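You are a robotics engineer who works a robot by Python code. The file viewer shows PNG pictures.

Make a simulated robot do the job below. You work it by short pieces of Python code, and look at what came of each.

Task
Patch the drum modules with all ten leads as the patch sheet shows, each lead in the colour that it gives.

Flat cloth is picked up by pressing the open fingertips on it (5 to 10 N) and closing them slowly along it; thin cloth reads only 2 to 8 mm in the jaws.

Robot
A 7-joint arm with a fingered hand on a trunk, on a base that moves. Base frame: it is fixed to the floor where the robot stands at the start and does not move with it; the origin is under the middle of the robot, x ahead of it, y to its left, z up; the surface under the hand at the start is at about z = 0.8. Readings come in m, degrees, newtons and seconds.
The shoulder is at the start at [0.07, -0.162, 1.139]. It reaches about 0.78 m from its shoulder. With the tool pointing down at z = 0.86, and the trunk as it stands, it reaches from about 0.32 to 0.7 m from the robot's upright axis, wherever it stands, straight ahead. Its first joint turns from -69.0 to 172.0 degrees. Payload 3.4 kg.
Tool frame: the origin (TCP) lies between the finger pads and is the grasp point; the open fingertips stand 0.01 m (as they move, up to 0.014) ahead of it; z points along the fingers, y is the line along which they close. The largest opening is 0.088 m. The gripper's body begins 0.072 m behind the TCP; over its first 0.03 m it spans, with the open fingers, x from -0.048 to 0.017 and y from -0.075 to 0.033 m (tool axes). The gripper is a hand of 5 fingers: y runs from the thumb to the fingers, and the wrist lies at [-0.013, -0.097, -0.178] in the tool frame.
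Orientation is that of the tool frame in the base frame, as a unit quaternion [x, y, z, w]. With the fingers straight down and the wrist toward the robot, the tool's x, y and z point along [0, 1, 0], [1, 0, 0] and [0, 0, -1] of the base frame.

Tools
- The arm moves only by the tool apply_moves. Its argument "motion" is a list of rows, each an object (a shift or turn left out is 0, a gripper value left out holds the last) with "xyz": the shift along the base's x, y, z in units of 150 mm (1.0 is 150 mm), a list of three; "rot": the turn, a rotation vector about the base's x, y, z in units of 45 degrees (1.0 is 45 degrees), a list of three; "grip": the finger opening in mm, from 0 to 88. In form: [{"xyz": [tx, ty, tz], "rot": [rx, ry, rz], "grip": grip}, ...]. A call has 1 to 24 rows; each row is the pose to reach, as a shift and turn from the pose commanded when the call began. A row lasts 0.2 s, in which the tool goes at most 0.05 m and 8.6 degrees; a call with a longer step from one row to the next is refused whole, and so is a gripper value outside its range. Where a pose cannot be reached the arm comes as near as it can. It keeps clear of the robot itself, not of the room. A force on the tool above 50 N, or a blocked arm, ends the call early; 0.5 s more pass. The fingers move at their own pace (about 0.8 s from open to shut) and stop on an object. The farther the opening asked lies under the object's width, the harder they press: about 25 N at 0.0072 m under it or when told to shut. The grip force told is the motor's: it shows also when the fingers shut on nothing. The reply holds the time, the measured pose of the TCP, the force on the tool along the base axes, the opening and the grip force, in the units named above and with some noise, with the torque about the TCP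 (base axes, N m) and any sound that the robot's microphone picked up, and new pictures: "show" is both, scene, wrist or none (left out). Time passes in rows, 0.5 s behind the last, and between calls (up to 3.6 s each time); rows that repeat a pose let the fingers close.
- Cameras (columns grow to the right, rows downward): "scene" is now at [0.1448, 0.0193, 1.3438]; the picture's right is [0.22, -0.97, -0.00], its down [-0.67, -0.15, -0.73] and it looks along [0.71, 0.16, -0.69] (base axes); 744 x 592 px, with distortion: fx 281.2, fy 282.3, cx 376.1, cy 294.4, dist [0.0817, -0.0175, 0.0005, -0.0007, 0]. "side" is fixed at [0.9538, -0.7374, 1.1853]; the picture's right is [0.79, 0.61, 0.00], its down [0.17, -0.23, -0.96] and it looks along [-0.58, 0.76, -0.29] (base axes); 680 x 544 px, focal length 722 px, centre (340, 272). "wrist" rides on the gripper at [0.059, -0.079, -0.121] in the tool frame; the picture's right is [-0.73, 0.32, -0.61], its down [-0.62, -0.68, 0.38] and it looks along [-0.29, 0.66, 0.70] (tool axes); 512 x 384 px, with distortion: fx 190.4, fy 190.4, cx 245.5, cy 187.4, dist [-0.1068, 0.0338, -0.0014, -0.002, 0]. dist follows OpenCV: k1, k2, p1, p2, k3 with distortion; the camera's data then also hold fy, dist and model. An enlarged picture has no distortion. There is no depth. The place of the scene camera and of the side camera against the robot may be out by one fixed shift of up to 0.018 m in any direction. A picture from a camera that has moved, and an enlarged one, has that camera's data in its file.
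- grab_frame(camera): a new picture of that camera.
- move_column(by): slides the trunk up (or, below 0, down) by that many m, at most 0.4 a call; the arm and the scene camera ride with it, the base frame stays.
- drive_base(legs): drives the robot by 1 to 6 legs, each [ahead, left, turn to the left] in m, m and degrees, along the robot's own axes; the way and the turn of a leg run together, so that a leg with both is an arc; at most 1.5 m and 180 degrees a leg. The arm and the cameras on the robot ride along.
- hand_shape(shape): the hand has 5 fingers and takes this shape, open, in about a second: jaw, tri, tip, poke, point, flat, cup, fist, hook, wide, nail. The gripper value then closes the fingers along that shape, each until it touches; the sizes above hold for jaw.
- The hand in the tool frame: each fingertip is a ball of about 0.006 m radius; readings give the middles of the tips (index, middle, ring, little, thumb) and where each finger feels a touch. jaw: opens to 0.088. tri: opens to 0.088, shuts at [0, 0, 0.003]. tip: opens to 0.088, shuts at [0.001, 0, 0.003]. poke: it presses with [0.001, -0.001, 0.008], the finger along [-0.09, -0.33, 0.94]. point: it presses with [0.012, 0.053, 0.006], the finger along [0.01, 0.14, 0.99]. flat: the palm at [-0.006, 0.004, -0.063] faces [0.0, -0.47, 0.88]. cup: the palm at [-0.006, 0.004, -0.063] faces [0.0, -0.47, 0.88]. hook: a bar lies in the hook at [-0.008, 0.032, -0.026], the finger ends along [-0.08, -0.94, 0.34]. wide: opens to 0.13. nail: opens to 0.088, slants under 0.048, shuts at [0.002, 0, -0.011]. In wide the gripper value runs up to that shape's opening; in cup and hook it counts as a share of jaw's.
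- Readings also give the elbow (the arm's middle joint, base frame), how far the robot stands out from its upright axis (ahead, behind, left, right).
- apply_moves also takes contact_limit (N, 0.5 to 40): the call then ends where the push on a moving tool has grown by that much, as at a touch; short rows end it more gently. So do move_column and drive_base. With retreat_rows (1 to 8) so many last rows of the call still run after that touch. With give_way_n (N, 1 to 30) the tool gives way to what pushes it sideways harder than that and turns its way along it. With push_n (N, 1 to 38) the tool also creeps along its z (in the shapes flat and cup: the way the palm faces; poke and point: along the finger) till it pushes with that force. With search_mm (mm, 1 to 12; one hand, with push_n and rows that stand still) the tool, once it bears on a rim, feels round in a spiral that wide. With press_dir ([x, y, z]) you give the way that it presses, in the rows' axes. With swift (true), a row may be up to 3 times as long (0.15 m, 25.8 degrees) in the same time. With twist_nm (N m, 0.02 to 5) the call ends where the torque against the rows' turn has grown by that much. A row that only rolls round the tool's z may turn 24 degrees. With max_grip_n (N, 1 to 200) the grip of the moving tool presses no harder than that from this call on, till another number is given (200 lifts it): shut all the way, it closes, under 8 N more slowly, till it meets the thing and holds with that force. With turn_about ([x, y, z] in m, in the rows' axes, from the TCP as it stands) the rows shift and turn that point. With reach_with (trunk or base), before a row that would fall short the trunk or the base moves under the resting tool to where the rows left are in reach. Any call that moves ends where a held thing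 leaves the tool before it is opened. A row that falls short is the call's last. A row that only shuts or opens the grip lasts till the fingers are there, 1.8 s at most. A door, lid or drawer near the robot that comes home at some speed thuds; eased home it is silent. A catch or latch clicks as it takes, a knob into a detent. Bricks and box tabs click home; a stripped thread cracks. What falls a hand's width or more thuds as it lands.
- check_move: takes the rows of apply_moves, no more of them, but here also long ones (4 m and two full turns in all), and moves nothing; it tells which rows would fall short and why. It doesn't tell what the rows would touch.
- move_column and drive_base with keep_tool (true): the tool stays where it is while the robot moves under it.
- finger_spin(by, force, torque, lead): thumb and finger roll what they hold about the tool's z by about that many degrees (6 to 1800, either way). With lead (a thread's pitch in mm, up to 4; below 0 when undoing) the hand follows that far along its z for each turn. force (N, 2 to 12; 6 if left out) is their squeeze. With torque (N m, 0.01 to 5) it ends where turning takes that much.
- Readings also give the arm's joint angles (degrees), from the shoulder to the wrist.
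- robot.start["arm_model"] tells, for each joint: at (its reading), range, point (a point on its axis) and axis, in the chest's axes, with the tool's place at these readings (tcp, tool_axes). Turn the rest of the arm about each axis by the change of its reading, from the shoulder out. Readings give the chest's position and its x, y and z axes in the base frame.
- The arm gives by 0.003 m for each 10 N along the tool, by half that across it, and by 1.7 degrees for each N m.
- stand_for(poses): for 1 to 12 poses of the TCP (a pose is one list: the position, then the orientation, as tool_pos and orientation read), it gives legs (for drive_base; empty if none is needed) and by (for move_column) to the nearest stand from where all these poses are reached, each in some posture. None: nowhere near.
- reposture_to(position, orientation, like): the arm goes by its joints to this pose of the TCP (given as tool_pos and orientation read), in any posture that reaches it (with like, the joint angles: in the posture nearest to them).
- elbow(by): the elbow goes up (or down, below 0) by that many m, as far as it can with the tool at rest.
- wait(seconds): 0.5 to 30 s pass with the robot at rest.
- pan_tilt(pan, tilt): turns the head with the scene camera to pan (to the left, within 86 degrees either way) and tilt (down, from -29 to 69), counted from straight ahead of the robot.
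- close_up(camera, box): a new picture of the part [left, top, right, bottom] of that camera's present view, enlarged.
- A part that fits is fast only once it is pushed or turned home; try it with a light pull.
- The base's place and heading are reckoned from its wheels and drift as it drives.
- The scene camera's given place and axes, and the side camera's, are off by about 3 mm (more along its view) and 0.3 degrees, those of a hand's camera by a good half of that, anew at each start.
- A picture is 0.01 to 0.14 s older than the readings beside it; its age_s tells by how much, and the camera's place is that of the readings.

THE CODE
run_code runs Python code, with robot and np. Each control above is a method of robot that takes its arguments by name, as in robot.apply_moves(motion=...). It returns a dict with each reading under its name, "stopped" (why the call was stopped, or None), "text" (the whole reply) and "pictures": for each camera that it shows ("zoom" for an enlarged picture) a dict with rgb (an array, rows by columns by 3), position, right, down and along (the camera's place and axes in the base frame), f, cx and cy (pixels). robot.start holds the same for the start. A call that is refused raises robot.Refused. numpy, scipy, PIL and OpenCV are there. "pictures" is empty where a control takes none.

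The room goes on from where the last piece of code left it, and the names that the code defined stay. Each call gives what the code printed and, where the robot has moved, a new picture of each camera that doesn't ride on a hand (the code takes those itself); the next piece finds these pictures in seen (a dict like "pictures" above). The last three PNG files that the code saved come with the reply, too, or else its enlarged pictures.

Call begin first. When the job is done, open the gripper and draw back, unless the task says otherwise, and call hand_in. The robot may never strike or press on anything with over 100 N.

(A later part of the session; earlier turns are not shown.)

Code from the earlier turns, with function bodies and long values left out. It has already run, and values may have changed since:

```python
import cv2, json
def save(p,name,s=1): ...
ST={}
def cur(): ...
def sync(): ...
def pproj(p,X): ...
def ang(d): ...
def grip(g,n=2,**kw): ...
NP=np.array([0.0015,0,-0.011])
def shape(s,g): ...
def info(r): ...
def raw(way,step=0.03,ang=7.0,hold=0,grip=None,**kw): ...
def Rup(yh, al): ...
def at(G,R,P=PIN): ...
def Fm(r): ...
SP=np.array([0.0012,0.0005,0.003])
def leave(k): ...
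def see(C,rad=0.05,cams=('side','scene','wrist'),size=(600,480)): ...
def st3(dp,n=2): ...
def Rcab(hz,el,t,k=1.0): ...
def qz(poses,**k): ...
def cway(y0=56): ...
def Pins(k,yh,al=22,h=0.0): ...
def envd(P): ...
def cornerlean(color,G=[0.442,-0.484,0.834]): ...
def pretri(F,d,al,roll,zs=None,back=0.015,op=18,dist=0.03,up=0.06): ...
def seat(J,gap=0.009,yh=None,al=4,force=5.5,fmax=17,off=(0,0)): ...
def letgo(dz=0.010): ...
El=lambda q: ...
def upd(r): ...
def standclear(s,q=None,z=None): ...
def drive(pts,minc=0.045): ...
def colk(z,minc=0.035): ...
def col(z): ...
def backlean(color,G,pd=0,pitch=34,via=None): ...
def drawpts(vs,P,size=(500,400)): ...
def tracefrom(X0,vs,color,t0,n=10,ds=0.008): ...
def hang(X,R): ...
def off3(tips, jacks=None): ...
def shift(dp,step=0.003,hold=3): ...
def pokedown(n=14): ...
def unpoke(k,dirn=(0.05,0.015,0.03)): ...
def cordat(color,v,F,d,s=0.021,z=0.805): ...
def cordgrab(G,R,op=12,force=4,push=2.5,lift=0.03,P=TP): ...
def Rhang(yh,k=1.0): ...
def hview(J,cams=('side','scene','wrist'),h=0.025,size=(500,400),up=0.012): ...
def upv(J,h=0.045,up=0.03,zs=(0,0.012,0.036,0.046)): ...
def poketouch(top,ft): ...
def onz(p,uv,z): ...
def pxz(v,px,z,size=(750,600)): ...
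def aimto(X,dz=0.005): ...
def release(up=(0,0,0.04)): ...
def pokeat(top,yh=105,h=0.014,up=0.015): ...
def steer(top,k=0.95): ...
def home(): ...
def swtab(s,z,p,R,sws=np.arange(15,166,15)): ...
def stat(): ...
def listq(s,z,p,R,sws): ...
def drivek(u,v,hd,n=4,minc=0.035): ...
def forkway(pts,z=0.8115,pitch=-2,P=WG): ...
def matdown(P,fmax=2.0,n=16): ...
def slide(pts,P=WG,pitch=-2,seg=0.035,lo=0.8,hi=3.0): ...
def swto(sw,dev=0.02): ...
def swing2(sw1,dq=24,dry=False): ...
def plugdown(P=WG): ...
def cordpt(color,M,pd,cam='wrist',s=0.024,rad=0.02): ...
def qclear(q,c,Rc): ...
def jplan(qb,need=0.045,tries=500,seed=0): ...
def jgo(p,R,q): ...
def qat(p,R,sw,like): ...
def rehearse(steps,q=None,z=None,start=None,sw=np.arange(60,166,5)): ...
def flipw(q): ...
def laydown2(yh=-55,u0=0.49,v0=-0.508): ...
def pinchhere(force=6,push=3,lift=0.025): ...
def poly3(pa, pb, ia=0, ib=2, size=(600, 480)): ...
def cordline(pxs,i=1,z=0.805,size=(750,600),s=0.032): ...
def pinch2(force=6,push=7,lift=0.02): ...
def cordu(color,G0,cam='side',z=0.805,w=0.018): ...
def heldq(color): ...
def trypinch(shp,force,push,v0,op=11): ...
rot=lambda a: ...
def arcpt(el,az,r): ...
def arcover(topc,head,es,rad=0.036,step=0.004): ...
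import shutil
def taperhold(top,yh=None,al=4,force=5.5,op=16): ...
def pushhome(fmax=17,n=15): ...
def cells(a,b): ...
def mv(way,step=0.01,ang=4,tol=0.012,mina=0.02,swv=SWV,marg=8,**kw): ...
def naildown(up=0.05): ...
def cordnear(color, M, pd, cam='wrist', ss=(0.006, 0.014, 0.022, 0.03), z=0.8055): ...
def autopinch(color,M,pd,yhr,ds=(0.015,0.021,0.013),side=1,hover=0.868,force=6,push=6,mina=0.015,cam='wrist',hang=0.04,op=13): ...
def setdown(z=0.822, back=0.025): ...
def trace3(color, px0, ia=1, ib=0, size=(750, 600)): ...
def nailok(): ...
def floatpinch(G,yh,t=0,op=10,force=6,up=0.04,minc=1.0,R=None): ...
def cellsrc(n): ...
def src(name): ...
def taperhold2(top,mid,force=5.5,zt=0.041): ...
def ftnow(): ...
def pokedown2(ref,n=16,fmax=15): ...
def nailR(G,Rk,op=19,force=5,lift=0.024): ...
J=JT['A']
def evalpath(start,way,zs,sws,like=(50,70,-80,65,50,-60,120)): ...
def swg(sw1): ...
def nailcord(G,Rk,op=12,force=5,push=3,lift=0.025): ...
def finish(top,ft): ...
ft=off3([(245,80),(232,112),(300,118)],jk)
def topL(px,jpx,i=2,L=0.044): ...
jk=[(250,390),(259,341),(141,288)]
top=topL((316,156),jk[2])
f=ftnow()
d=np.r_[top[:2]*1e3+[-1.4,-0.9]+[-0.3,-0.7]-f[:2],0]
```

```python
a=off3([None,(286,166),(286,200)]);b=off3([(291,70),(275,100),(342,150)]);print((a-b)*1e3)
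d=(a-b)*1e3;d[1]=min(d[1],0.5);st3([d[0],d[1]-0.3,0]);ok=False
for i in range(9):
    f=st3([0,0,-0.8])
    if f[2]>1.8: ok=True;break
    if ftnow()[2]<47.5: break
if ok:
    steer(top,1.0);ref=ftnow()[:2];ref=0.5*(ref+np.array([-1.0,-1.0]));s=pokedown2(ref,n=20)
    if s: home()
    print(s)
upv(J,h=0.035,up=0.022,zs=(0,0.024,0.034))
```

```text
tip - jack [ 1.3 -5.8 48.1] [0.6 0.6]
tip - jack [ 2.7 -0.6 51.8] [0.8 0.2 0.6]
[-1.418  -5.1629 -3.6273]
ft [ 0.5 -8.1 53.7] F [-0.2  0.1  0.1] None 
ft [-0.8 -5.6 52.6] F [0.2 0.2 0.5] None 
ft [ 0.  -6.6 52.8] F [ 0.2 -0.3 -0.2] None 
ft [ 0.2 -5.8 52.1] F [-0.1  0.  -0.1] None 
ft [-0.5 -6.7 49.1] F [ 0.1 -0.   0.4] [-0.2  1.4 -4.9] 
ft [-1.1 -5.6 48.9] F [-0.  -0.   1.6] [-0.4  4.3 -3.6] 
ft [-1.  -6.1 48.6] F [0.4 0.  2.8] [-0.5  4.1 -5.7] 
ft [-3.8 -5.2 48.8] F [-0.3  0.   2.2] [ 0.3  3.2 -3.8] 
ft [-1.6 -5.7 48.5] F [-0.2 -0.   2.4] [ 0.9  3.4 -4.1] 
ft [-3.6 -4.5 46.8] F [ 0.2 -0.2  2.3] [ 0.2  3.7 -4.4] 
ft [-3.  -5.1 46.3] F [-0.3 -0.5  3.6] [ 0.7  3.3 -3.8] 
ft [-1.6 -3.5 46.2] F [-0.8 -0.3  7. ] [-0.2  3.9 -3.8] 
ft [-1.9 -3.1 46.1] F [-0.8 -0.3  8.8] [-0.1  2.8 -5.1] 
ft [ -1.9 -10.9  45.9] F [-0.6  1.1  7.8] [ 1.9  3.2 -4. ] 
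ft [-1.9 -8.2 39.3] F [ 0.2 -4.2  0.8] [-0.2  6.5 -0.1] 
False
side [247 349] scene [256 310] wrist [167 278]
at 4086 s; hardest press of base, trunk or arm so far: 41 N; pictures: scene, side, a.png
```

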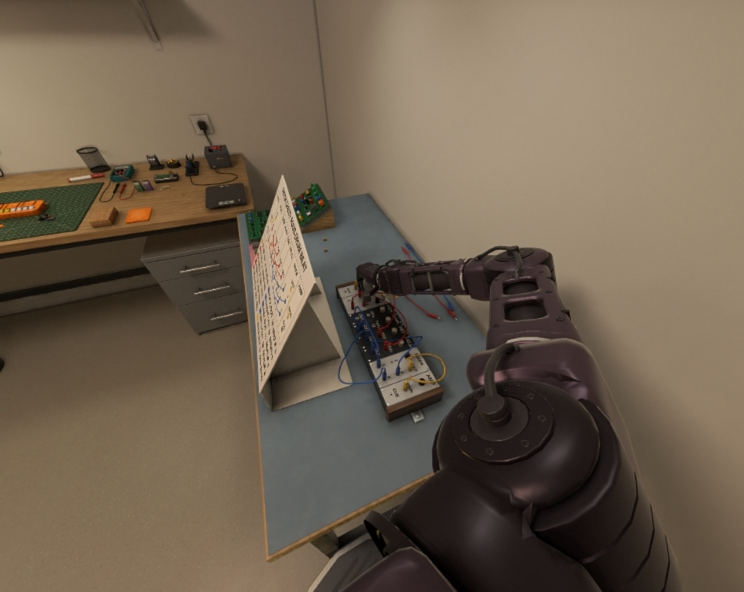

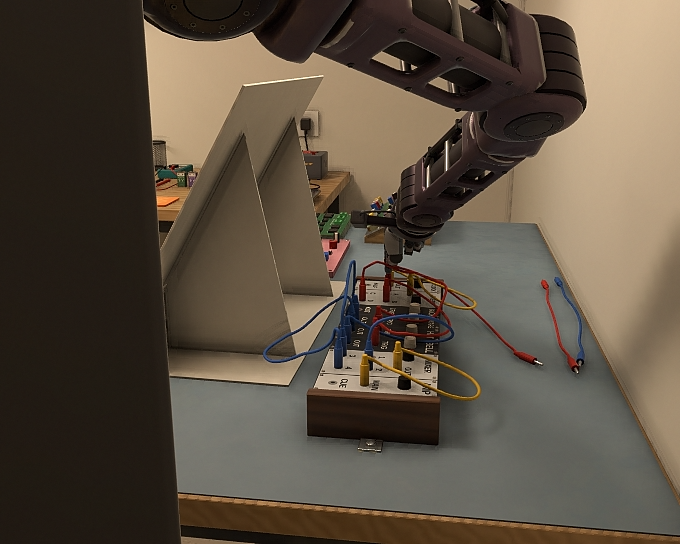

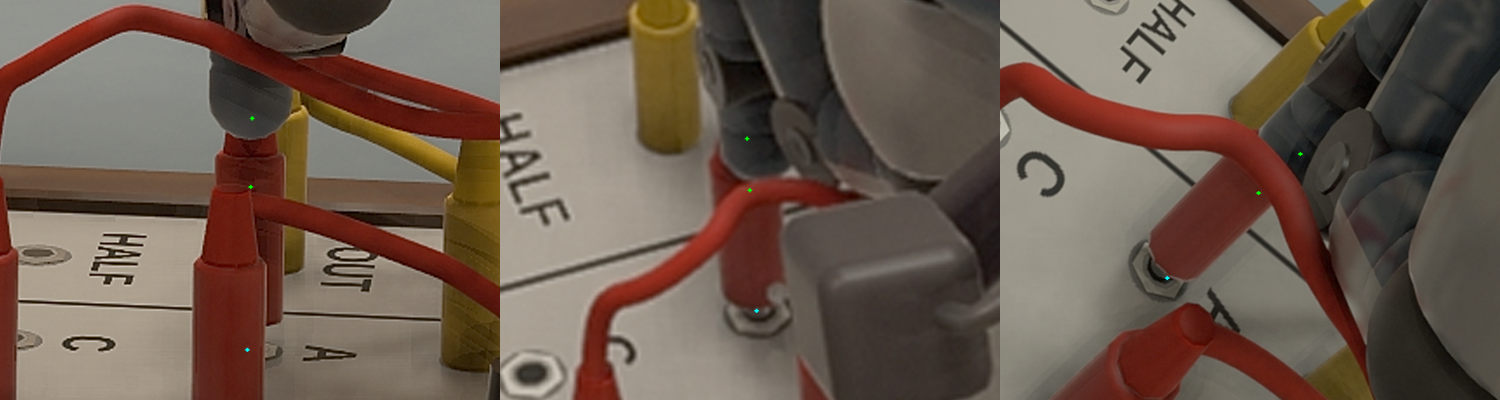

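```python
st3([0,-4,1]);st3([0,0,12]);st3([0,0,5]);f=ftnow()
def pokecentre(ref,z0=49.5):
    for i in range(2):
        f=np.mean([(raw([ST['cmd']],hold=0),ftnow())[1] for k in range(3)],0);st3([ref[0]-f[0],ref[1]-f[1],0])
    st3([0,0,z0-ftnow()[2]])
    for i in range(9):
        f=st3([0,0,-1.0])
        if f[2]>1.8: break
    else: return False
    s=pokedown2(ref,n=20)
    if s: home()
    return s
print(pokecentre([-0.8,-0.3]));upv(J,h=0.035,up=0.022,zs=(0,0.024,0.034))
```

```text
ft [-1.7 -8.  38.1] F [-0.1 -5.1 -0.2] [-0.5  6.  -2. ] 
ft [-0.4 -7.6 53.9] F [-0.1 -0.7 -0.1] None 
ft [-0.4 -8.6 58.8] F [-0.4 -0.   0.5] None 
ft [-2.3  0.8 58.5] F [ 0.3  0.4 -0.1] None 
ft [-0.7 -1.4 58.2] F [-0.4 -0.1  0.4] None 
ft [-0.6 -1.  48.8] F [-0.5  0.1 -0.1] None 
ft [ 0.7 -0.6 47.2] F [ 0.3 -0.1  0. ] None 
ft [ 0.4  1.9 45.1] F [-0.6 -0.  -0.2] None 
ft [ 0.   3.5 43.5] F [-0.4 -0.1  0.9] [-0.3 -2.5 -4.5] 
ft [-1.1  2.6 43.1] F [-0.1  0.4  1.4] [ 0.4 -1.7 -4. ] 
ft [-0.4  0.8 43.8] F [-0.6  0.8  2.5] [-0.5 -1.9 -3.9] 
ft [ 1.1  4.6 42.6] F [0.3 0.2 1.5] None 
False
side [247 349] scene [256 310] wrist [168 275]
at 4104 s; hardest press of base, trunk or arm so far: 41 N; pictures: scene, side, a.png
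```

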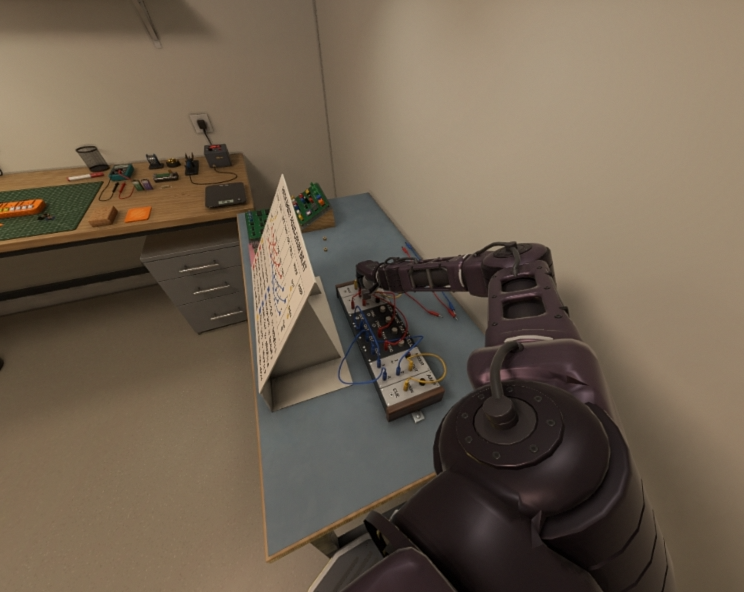

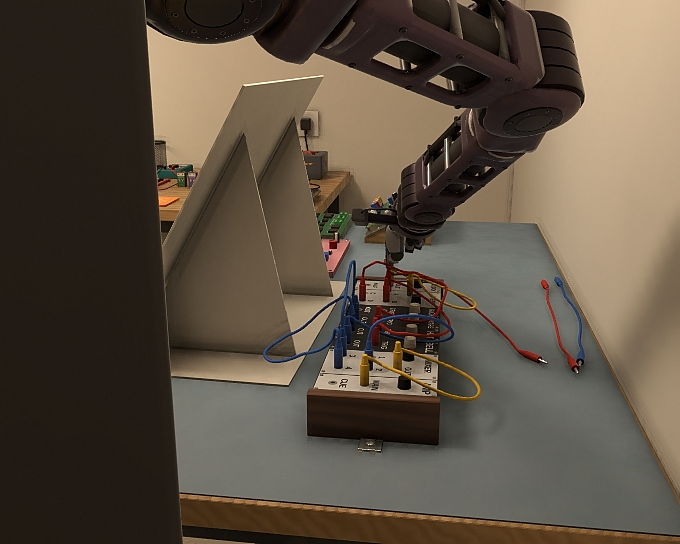

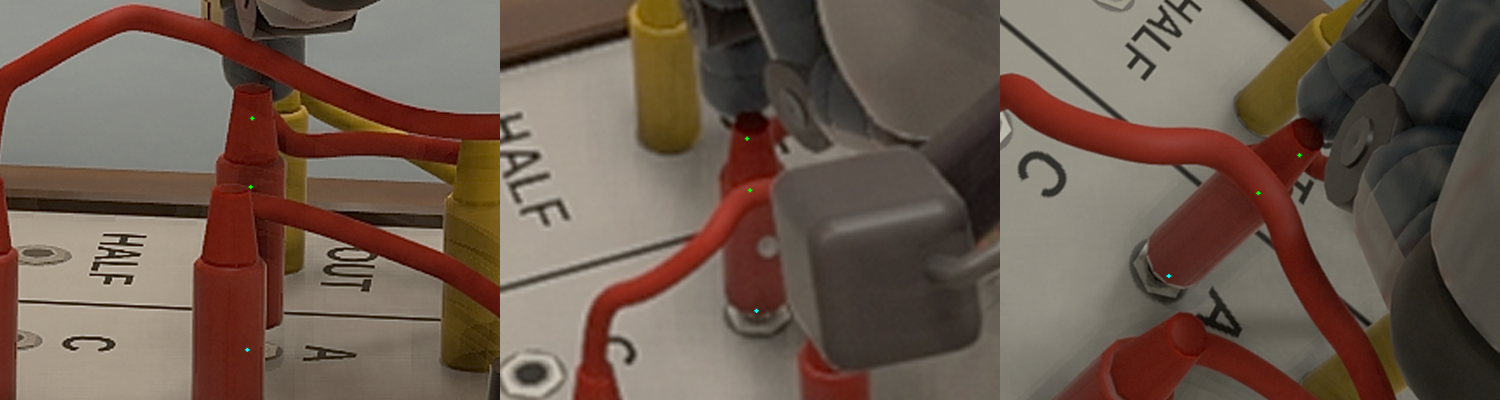

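```python
def tvec():
    r=ST['r'];t=(r.get('touch') or [None])[0]
    return None if t is None else cur()[1]@(np.array(t)-np.array(r['fingertips'][0]))*1e3
def feel(nmax=10,tries=3):
    # lower until the tip bears; if it bears on the rim, lift, shift over the top and try again
    for k in range(tries):
        for i in range(nmax):
            f=st3([0,0,-0.9])
            if f[2]>1.3 and tvec() is not None: break
        else: return False
        T_=[tvec()]
        for i in range(2):
            raw([ST['cmd']],hold=0)
            if tvec() is not None: T_.append(tvec())
        t=np.mean(T_,0)[:2];n=np.linalg.norm(t);print('rim',t.round(1))
        if n<1.5: return True
        st3([0,0,4]);st3([*(t+t/n*1.8),0])
    return False
st3([0,0,7]);st3([0,0,2]);f=ftnow();st3([-0.3-f[0],-2.5-f[1],0]);st3([0,0,47-ftnow()[2]])
ok=feel();print(ok)
if ok:
    ref=ftnow()[:2]*0.5+np.array([-0.5,-1.5])*0.5;s=pokedown2(ref,n=14);print(s)
    if s: home()
upv(J,h=0.035,up=0.022,zs=(0,0.024,0.034))
```

```text
ft [-0.1 -0.5 47.1] F [ 0.2 -0.3 -0.1] None 
ft [-1.9 -0.6 49.6] F [-0.5 -0.1 -0.2] None 
ft [-0.7 -1.4 50.9] F [ 0.3 -0.   0.1] None 
ft [ 0.4 -2.6 47.1] F [0.3 0.1 0.3] None 
ft [ 0.3 -2.6 47.2] F [-0.2 -0.2  0.8] None 
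ft [ 1.  -1.8 46.8] F [-0.1  0.5  0.1] None 
ft [ 2.  -0.9 45.2] F [0.2 0.2 1.5] [-0.1  0.1 -4.1] 
rim [-1.1 -0.6]
True
ft [ 1.9  1.1 43.9] F [ 0.5 -0.3  1.6] [-2.5 -1.6 -2.3] 
ft [ 1.   2.2 42.5] F [0.8 0.7 1. ] [-2.9 -3.8 -2. ] 
ft [ 2.1  1.6 40. ] F [0.7 1.2 1.2] [-3.2 -4.4  0.4] 
ft [ 0.5  1.3 41.4] F [0.7 1.7 1.8] [-1.4 -4.5 -0.1] 
ft [ 1.5 -0.1 39. ] F [1.1 2.8 3.1] [-2.  -3.8 -0.8] 
ft [ 0.7  0.1 35.9] F [1.4 2.2 2.6] [-2.2 -3.6  0. ] 
ft [ 1.9 -0.4 35.2] F [1.1 2.9 2.9] [-1.9 -2.9 -1.6] 
ft [ 0.9 -1.2 33.5] F [2.1 2.7 3.1] [-1.8 -3.4 -0.8] 
ft [ 0.9 -1.5 33.2] F [2.3 3.4 4.3] [-1.5 -2.9 -0.9] 
False
side [247 349] scene [256 310] wrist [166 279]
at 4125 s; hardest press of base, trunk or arm so far: 41 N; pictures: scene, side, a.png
```

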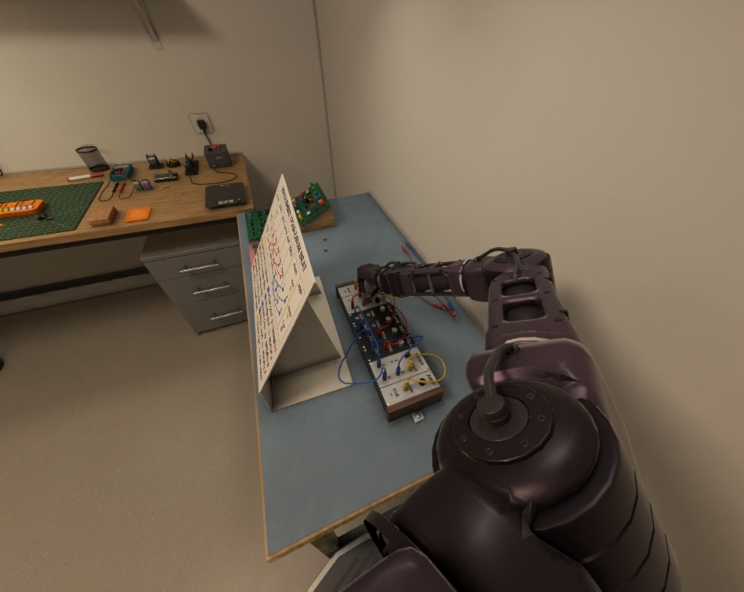

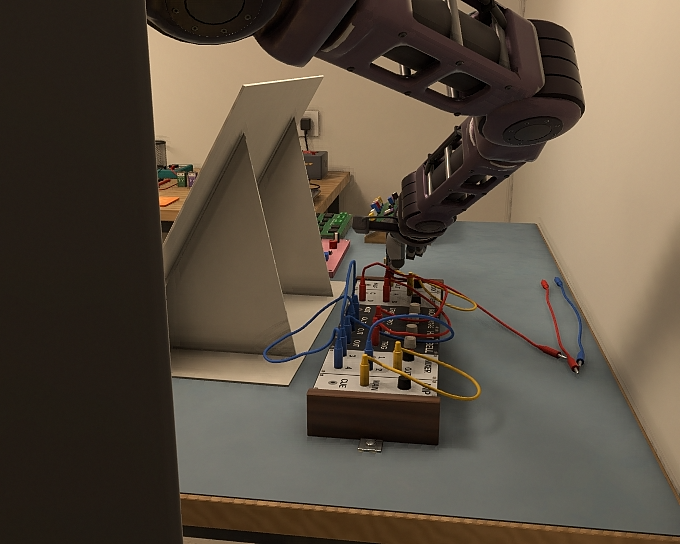

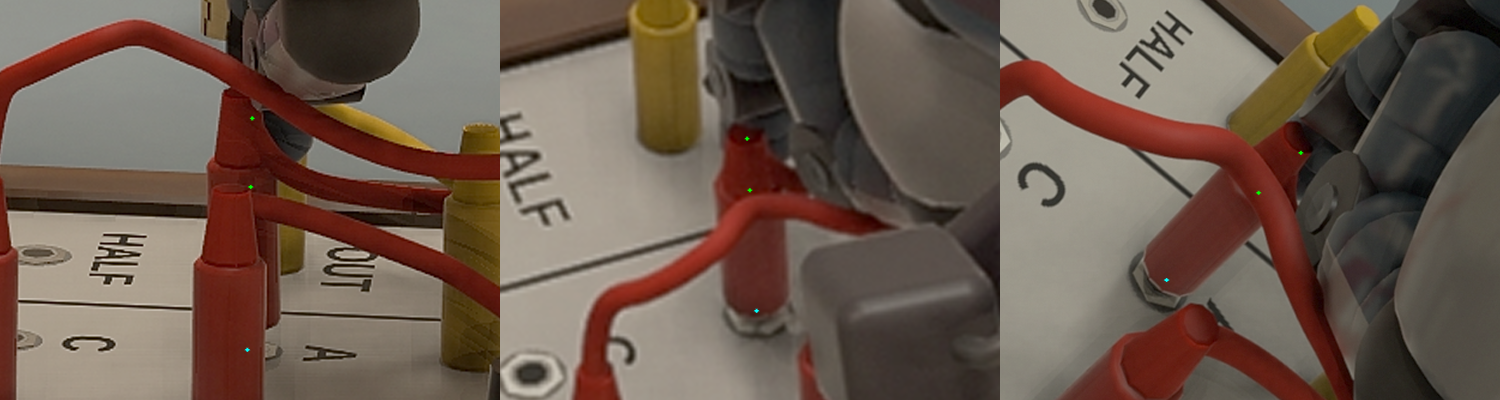

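```python
st3([2,4,2]);r=shift([0,0.002,0.02],step=0.003,hold=0);r=shift([0,0,0.035],step=0.008,hold=1);print(Fm(r))
shape('tri',14);R_=Rup(108,0)
mv([at(J+[0,0,0.08],R_,SP),at(J+[-0.001,-0.002,0.052],R_,SP)],step=0.008,hold=3,contact_limit=3);stat();info(ST['r']);upv(J,h=0.04,up=0.032,zs=(0,0.028,0.038))
```

```text
ft [ 1.1  3.1 32.3] F [0.6 0.9 0.7] [-1.1 -3.3 -1.4] 
[ 0.3464  0.3752 -0.2987]
z 1.253 sw 123 clear [0.143 0.093] [85, 63, -123, 64, 98, -18, 11] [ 0.398 -0.106  0.904]
w 0.0148 g 0.0 F [ 0.7  0.5 -0.5] tips [[8.3, 13.6, 2.3], [-6.8, 13.1, 2.6], [0.1, -13.9, 3.1]] touch [None, None, None]  
side [246 390] scene [258 340] wrist [154 239]
at 4137 s; hardest press of base, trunk or arm so far: 41 N; pictures: scene, side, a.png
```

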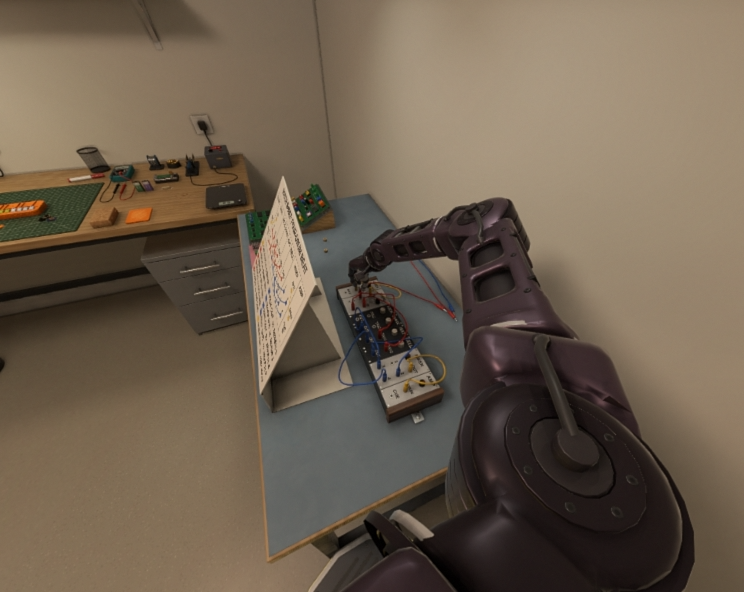

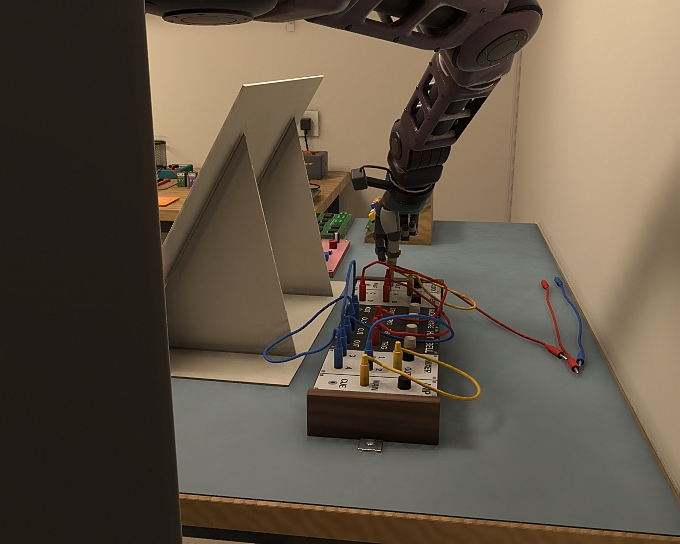

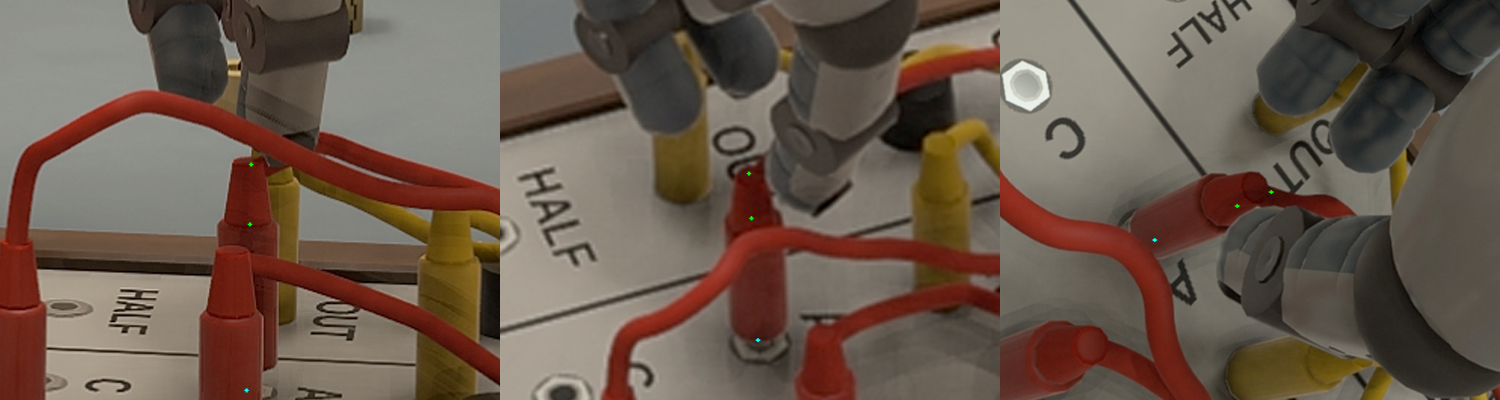

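```python
jk=[(249,390),(260,342),(137,234)]
top=off3([(251,160),(251,174),(251,185)],jk);fi=off3([(191,70),(168,100),(297,85)],jk);ft=off3([(278,130),(305,178),(255,250)],jk)
r=ST['r'];p,R=cur();tp=np.array(r['fingertips']);err=0.5*((fi-(p+R@tp[0]-J))+(ft-(p+R@tp[4]-J)));print('err',(err*1e3).round(1))
mid=p+R@np.array([0.0004,-0.0005,0.003])-J+err;d=np.r_[top[:2],top[2]-0.0035]-mid;print(d*1e3)
p,R=ST['cmd'];r=raw([(p+[d[0],d[1],0],R),(p+d,R)],step=0.002,hold=2,contact_limit=4);info(r)
r=grip(0,8,max_grip_n=6);info(r)
s=pushhome(fmax=16,n=10);print(s);upv(J,h=0.035,up=0.022,zs=(0,0.024,0.034))
```

```text
tip - jack [-0.4 -0.8 38.9] [0.  0.2 0.2]
tip - jack [-10.3   7.9  51.2] [0.7 0.3 1. ]
tip - jack [  4.6 -12.9  47.5] [0.1 0.2 0.3]
err [ 1.8  3.2 -3.3]
[ -1.2657   0.8602 -13.6155]
w 0.0148 g 0.0 F [ 0.3  0.4 -0.5] tips [[8.3, 13.6, 2.3], [-6.8, 13.1, 2.6], [0.1, -13.9, 3.1]] touch [None, None, None]  
w 0.0000 g 5.1 F [-0.  -0.2 -0.3] tips [[6.9, -0.1, 2.9], [-6.4, 1.8, 4.1], [-1.3, -7.8, 2.6]] touch [[2.5, -0.1, 3.1], [-4.3, 0.9, 7.8], [0.3, -2.7, 4.0]]  
h 39.5 F [0.9 0.1 3.7]  | h 37.4 F [1.2 0.2 6.1]  | h 38.5 F [1.1 0.4 8.3]  | h 38.0 F [1.1 0.3 9.6]  | h 33.3 F [ 1.6 -0.4  7.1] snap | 
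w 0.0000 g 5.9 F [ 1.1 -0.3  7.2] tips [[7.4, -0.7, 2.5], [-6.4, 1.8, 4.1], [-1.3, -7.8, 2.6]] touch [[3.1, -1.0, 2.4], [-3.2, 0.1, 8.6], [-0.1, -2.9, 3.8]]  
True
side [247 349] scene [256 310] wrist [170 232]
at 4148 s; hardest press of base, trunk or arm so far: 41 N; pictures: scene, side, a.png
```

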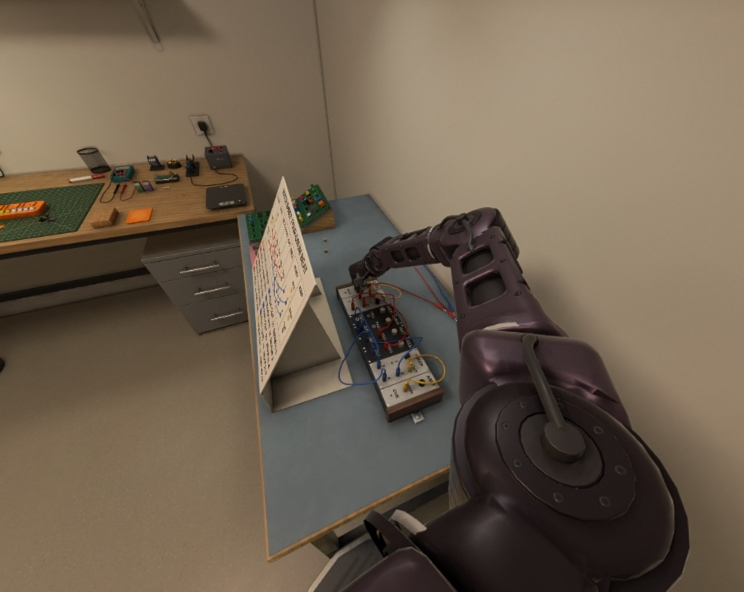

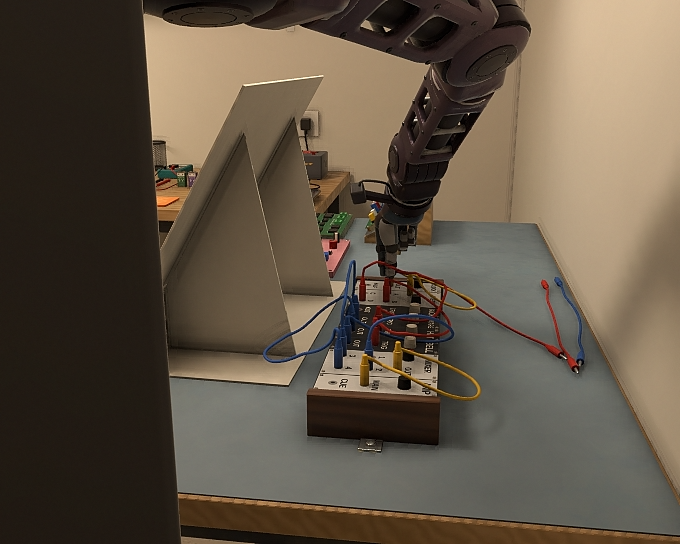

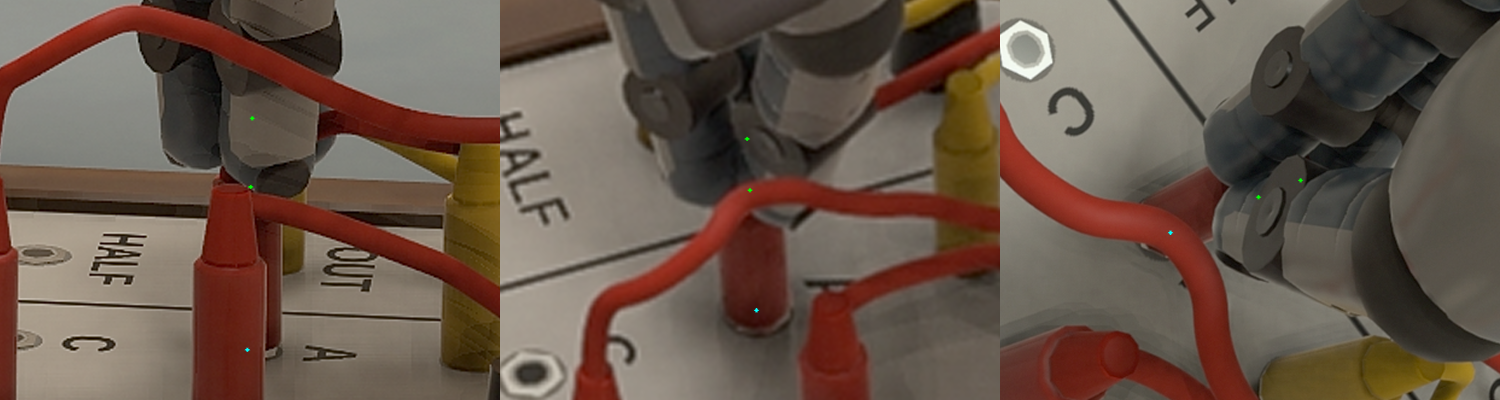

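```python
for i in range(2):
    r=shift([0,0,-0.0012],step=0.0008,hold=2);print(Fm(r).round(1))
    if Fm(r)[2]>11: break
sync();shift([0,0,0.003],hold=0);leave('A');r=shift([0.003,0,0.04],step=0.008,hold=1);info(r)
hview(J,h=0.04,up=0.02);shutil.copy('a.png','b.png')
shape('nail',18)
mv([at([0.47,-0.13,0.965],Rup(90,0),NP),at([0.56,-0.18,0.94],Rup(55,0),NP),at([0.615,-0.205,0.875],Rup(38,0),NP)],step=0.015,ang=5,swv=np.arange(105,135,5),hold=2);stat()
see([0.63,-0.215,0.807],0.045)
```

```text
[1.5 0.2 8.1]
[ 1.8 -0.5  9.3]
w 0.0150 g 0.0 F [-0.1 -0.1  0.1] tips [[9.0, 12.8, 3.4], [-6.8, 13.9, 2.5], [0.2, -13.8, 3.0]] touch [None, None, None]  
w 0.0150 g 0.1 F [-0.3 -0.9  0.2] tips [[9.0, 12.8, 3.4], [-6.8, 13.9, 2.5], [0.2, -13.8, 3.0]] touch [None, None, None]  
w 0.0150 g 0.0 F [0.1 0.6 0.3] tips [[9.0, 12.8, 3.4], [-6.8, 13.9, 2.5], [0.2, -13.8, 3.0]] touch [None, None, None]  
side [248 319] scene [255 287] wrist [200 222] 
z 1.252 sw 130 clear [0.081 0.038] [77, 78, -123, 72, 51, -42, 105] [ 0.616 -0.206  0.861]
at 4164 s; hardest press of base, trunk or arm so far: 41 N; pictures: scene, side, b.png, a.png
```

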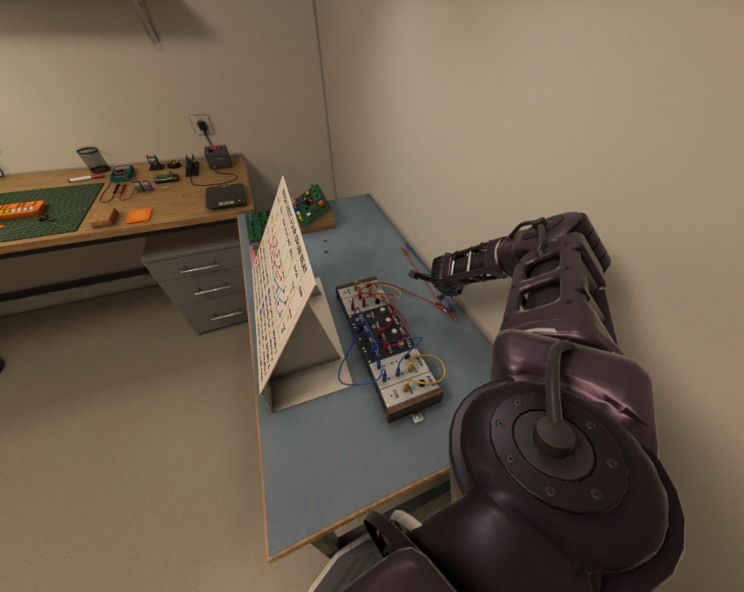

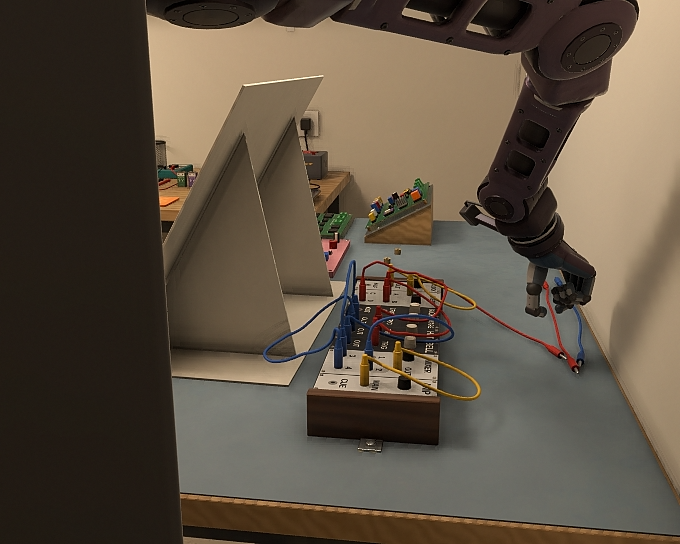

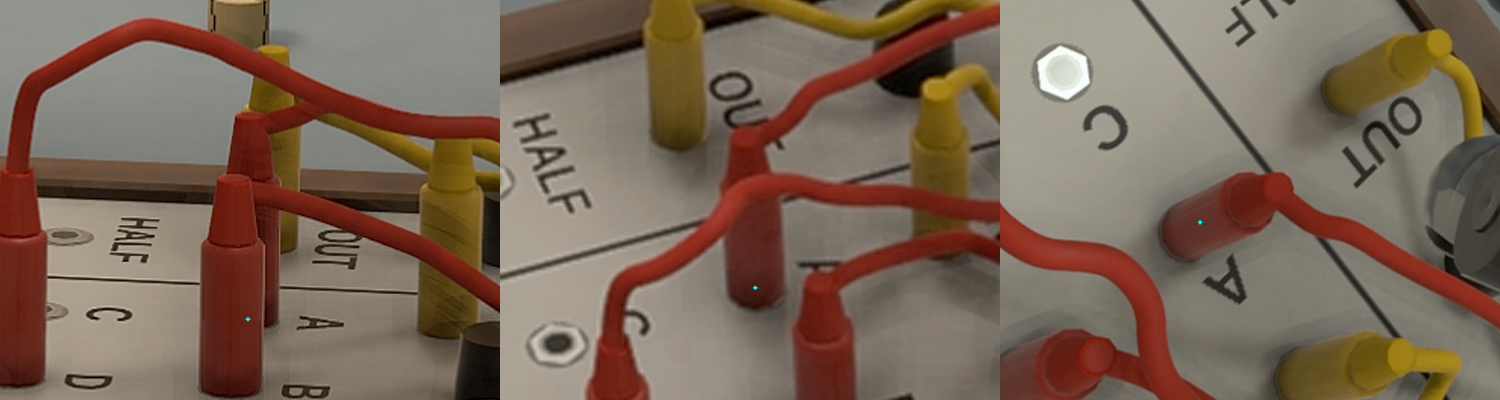

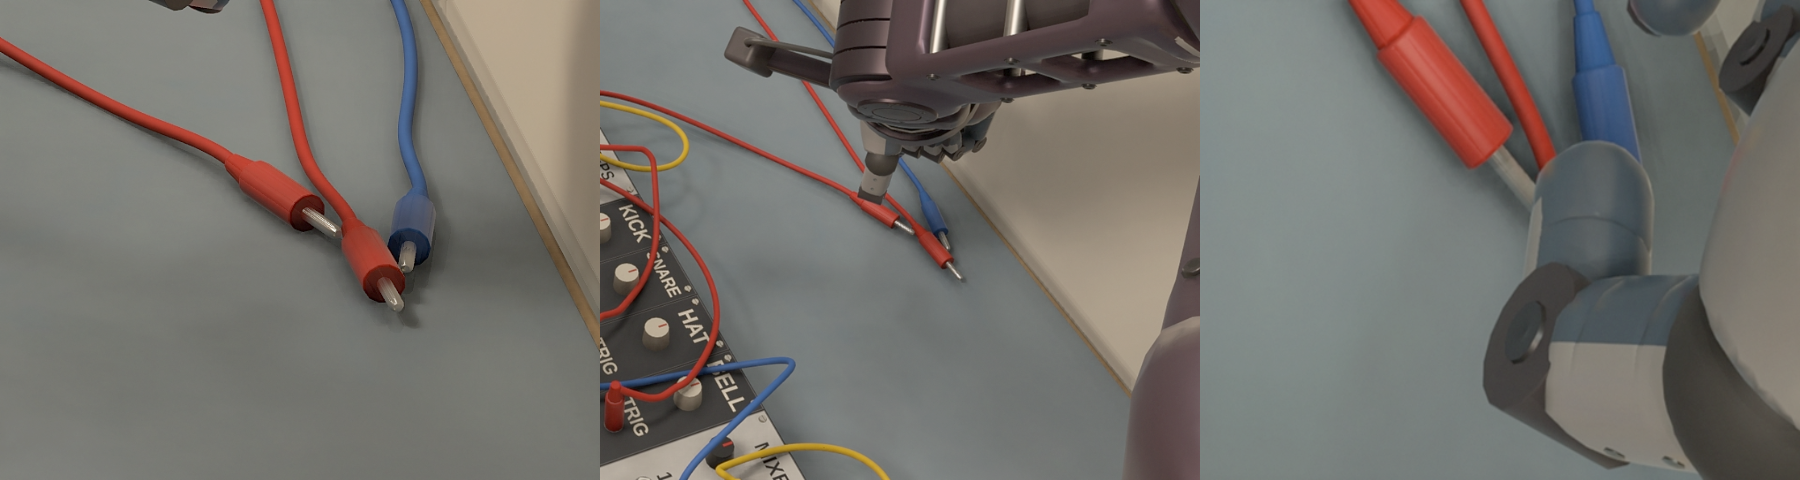

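```python
mv([at([0.612,-0.185,0.86],Rup(30,0),NP)],swv=np.arange(105,135,5),hold=2,grip=10);stat()
Tq,d,Cn,e=cordnear('r',(0.626,-0.203),295);print(Tq,Cn,[round(ang(np.r_[b-a,0])) for a,b in zip(Cn[:-1],Cn[1:])]);save(cv2.resize(ST['im'],(450,450)),'b.png')
see([0.615,-0.18,0.807],0.035)
```

```text
z 1.252 sw 133 clear [0.11  0.043] [72, 70, -123, 61, 59, -43, 108] [ 0.612 -0.185  0.844]
plug mid [ 0.6261 -0.1862  0.807 ] ang -61.7 err 0.57
[ 0.6156 -0.1668  0.807 ] [[ 0.6149 -0.1611]
 [ 0.6104 -0.1539]] [122]
at 4166 s; hardest press of base, trunk or arm so far: 41 N; pictures: scene, side, b.png, a.png
```

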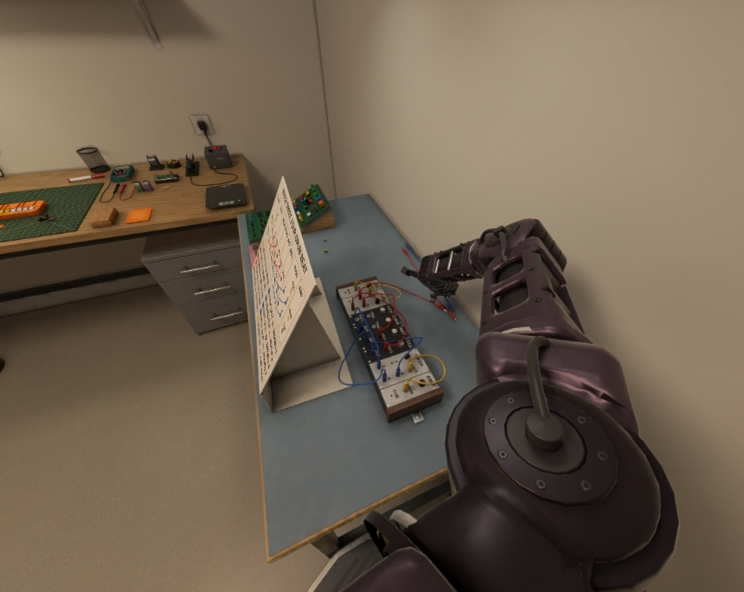

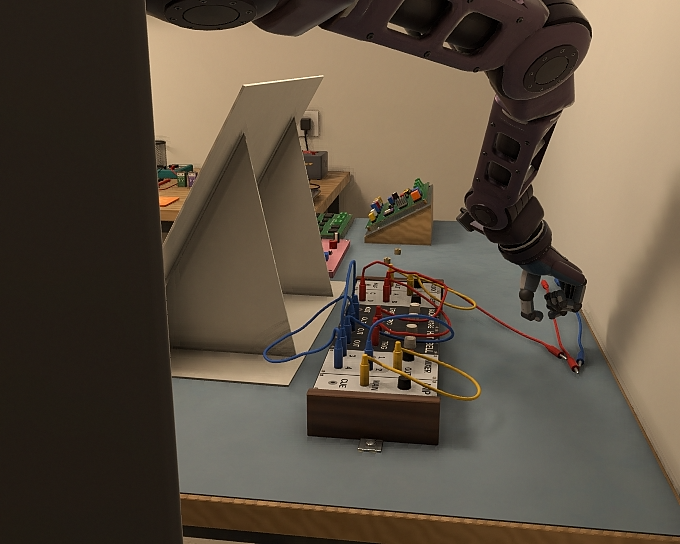

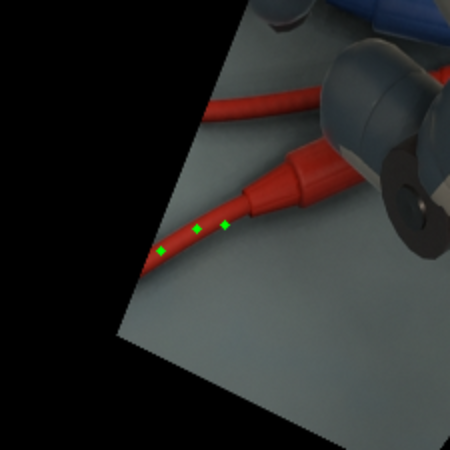

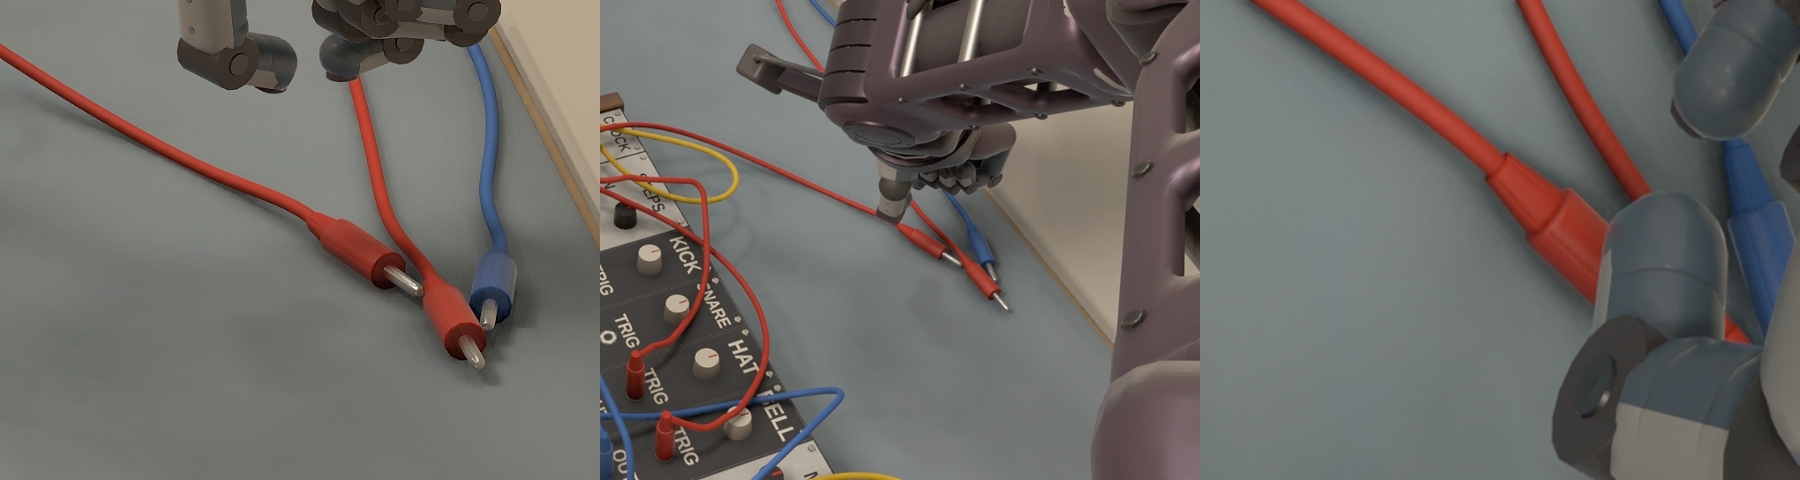

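```python
v=ST['vs'][2];Tq=pxz(v,(299,166),0.807,(600,480));K1=pxz(v,(220,105),0.8058,(600,480));dv=(K1-Tq)*[1,1,0];dv/=np.linalg.norm(dv);print(Tq,ang(dv))
G=Tq+0.009*dv;Rk=Rup(ang(dv)-90,0);sw_=np.arange(110,140,5)
nailcord(G,Rk,op=10);a=heldq('r');print(a);assert a>100
p,R=ST['cmd'];X=p+R@NP;raw([at([X[0]-0.005,X[1],0.866],R,NP)],step=0.006,hold=1)
R3=Rup(-4,4)
mv([at([0.575,-0.225,0.866],Rup(14,2),NP),at([0.533,-0.278,0.864],R3,NP)],swv=sw_,marg=5,hold=4);stat();print(heldq('r'))
see(cur()[0]+R3@NP+[0,-0.008,-0.025],0.05)
```

```text
[ 0.6195 -0.1713  0.807 ] 117.86320703690643
touch [ 0.615  -0.1624  0.8112] True
w 0.0096 g 0.0 F [1.2 0.7 2.1] tips [[2.1, 10.1, -10.3], [1.5, -11.6, -10.9]] touch [[5.8, 8.0, -4.5], None]  stopped in row 5: the force on the tool changed by as much as was asked; the commanded pose now lies on the row's line, as far along as the tool got
w 0.0003 g 5.4 F [1.2 0.6 1.6] tips [[3.4, 5.1, -9.6], [2.1, -7.3, -11.6]] touch [[6.0, 1.6, -3.8], None]  
w 0.0003 g 4.8 F [ 0.2 -0.7 -0.5] tips [[3.4, 5.1, -9.6], [2.1, -7.3, -11.6]] touch [None, None]  
3265
z 1.255 sw 123 clear [0.1   0.058] [74, 73, -118, 90, 57, -76, 154] [ 0.532 -0.278  0.852]
5194
at 4180 s; hardest press of base, trunk or arm so far: 41 N; pictures: scene, side, a.png
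```

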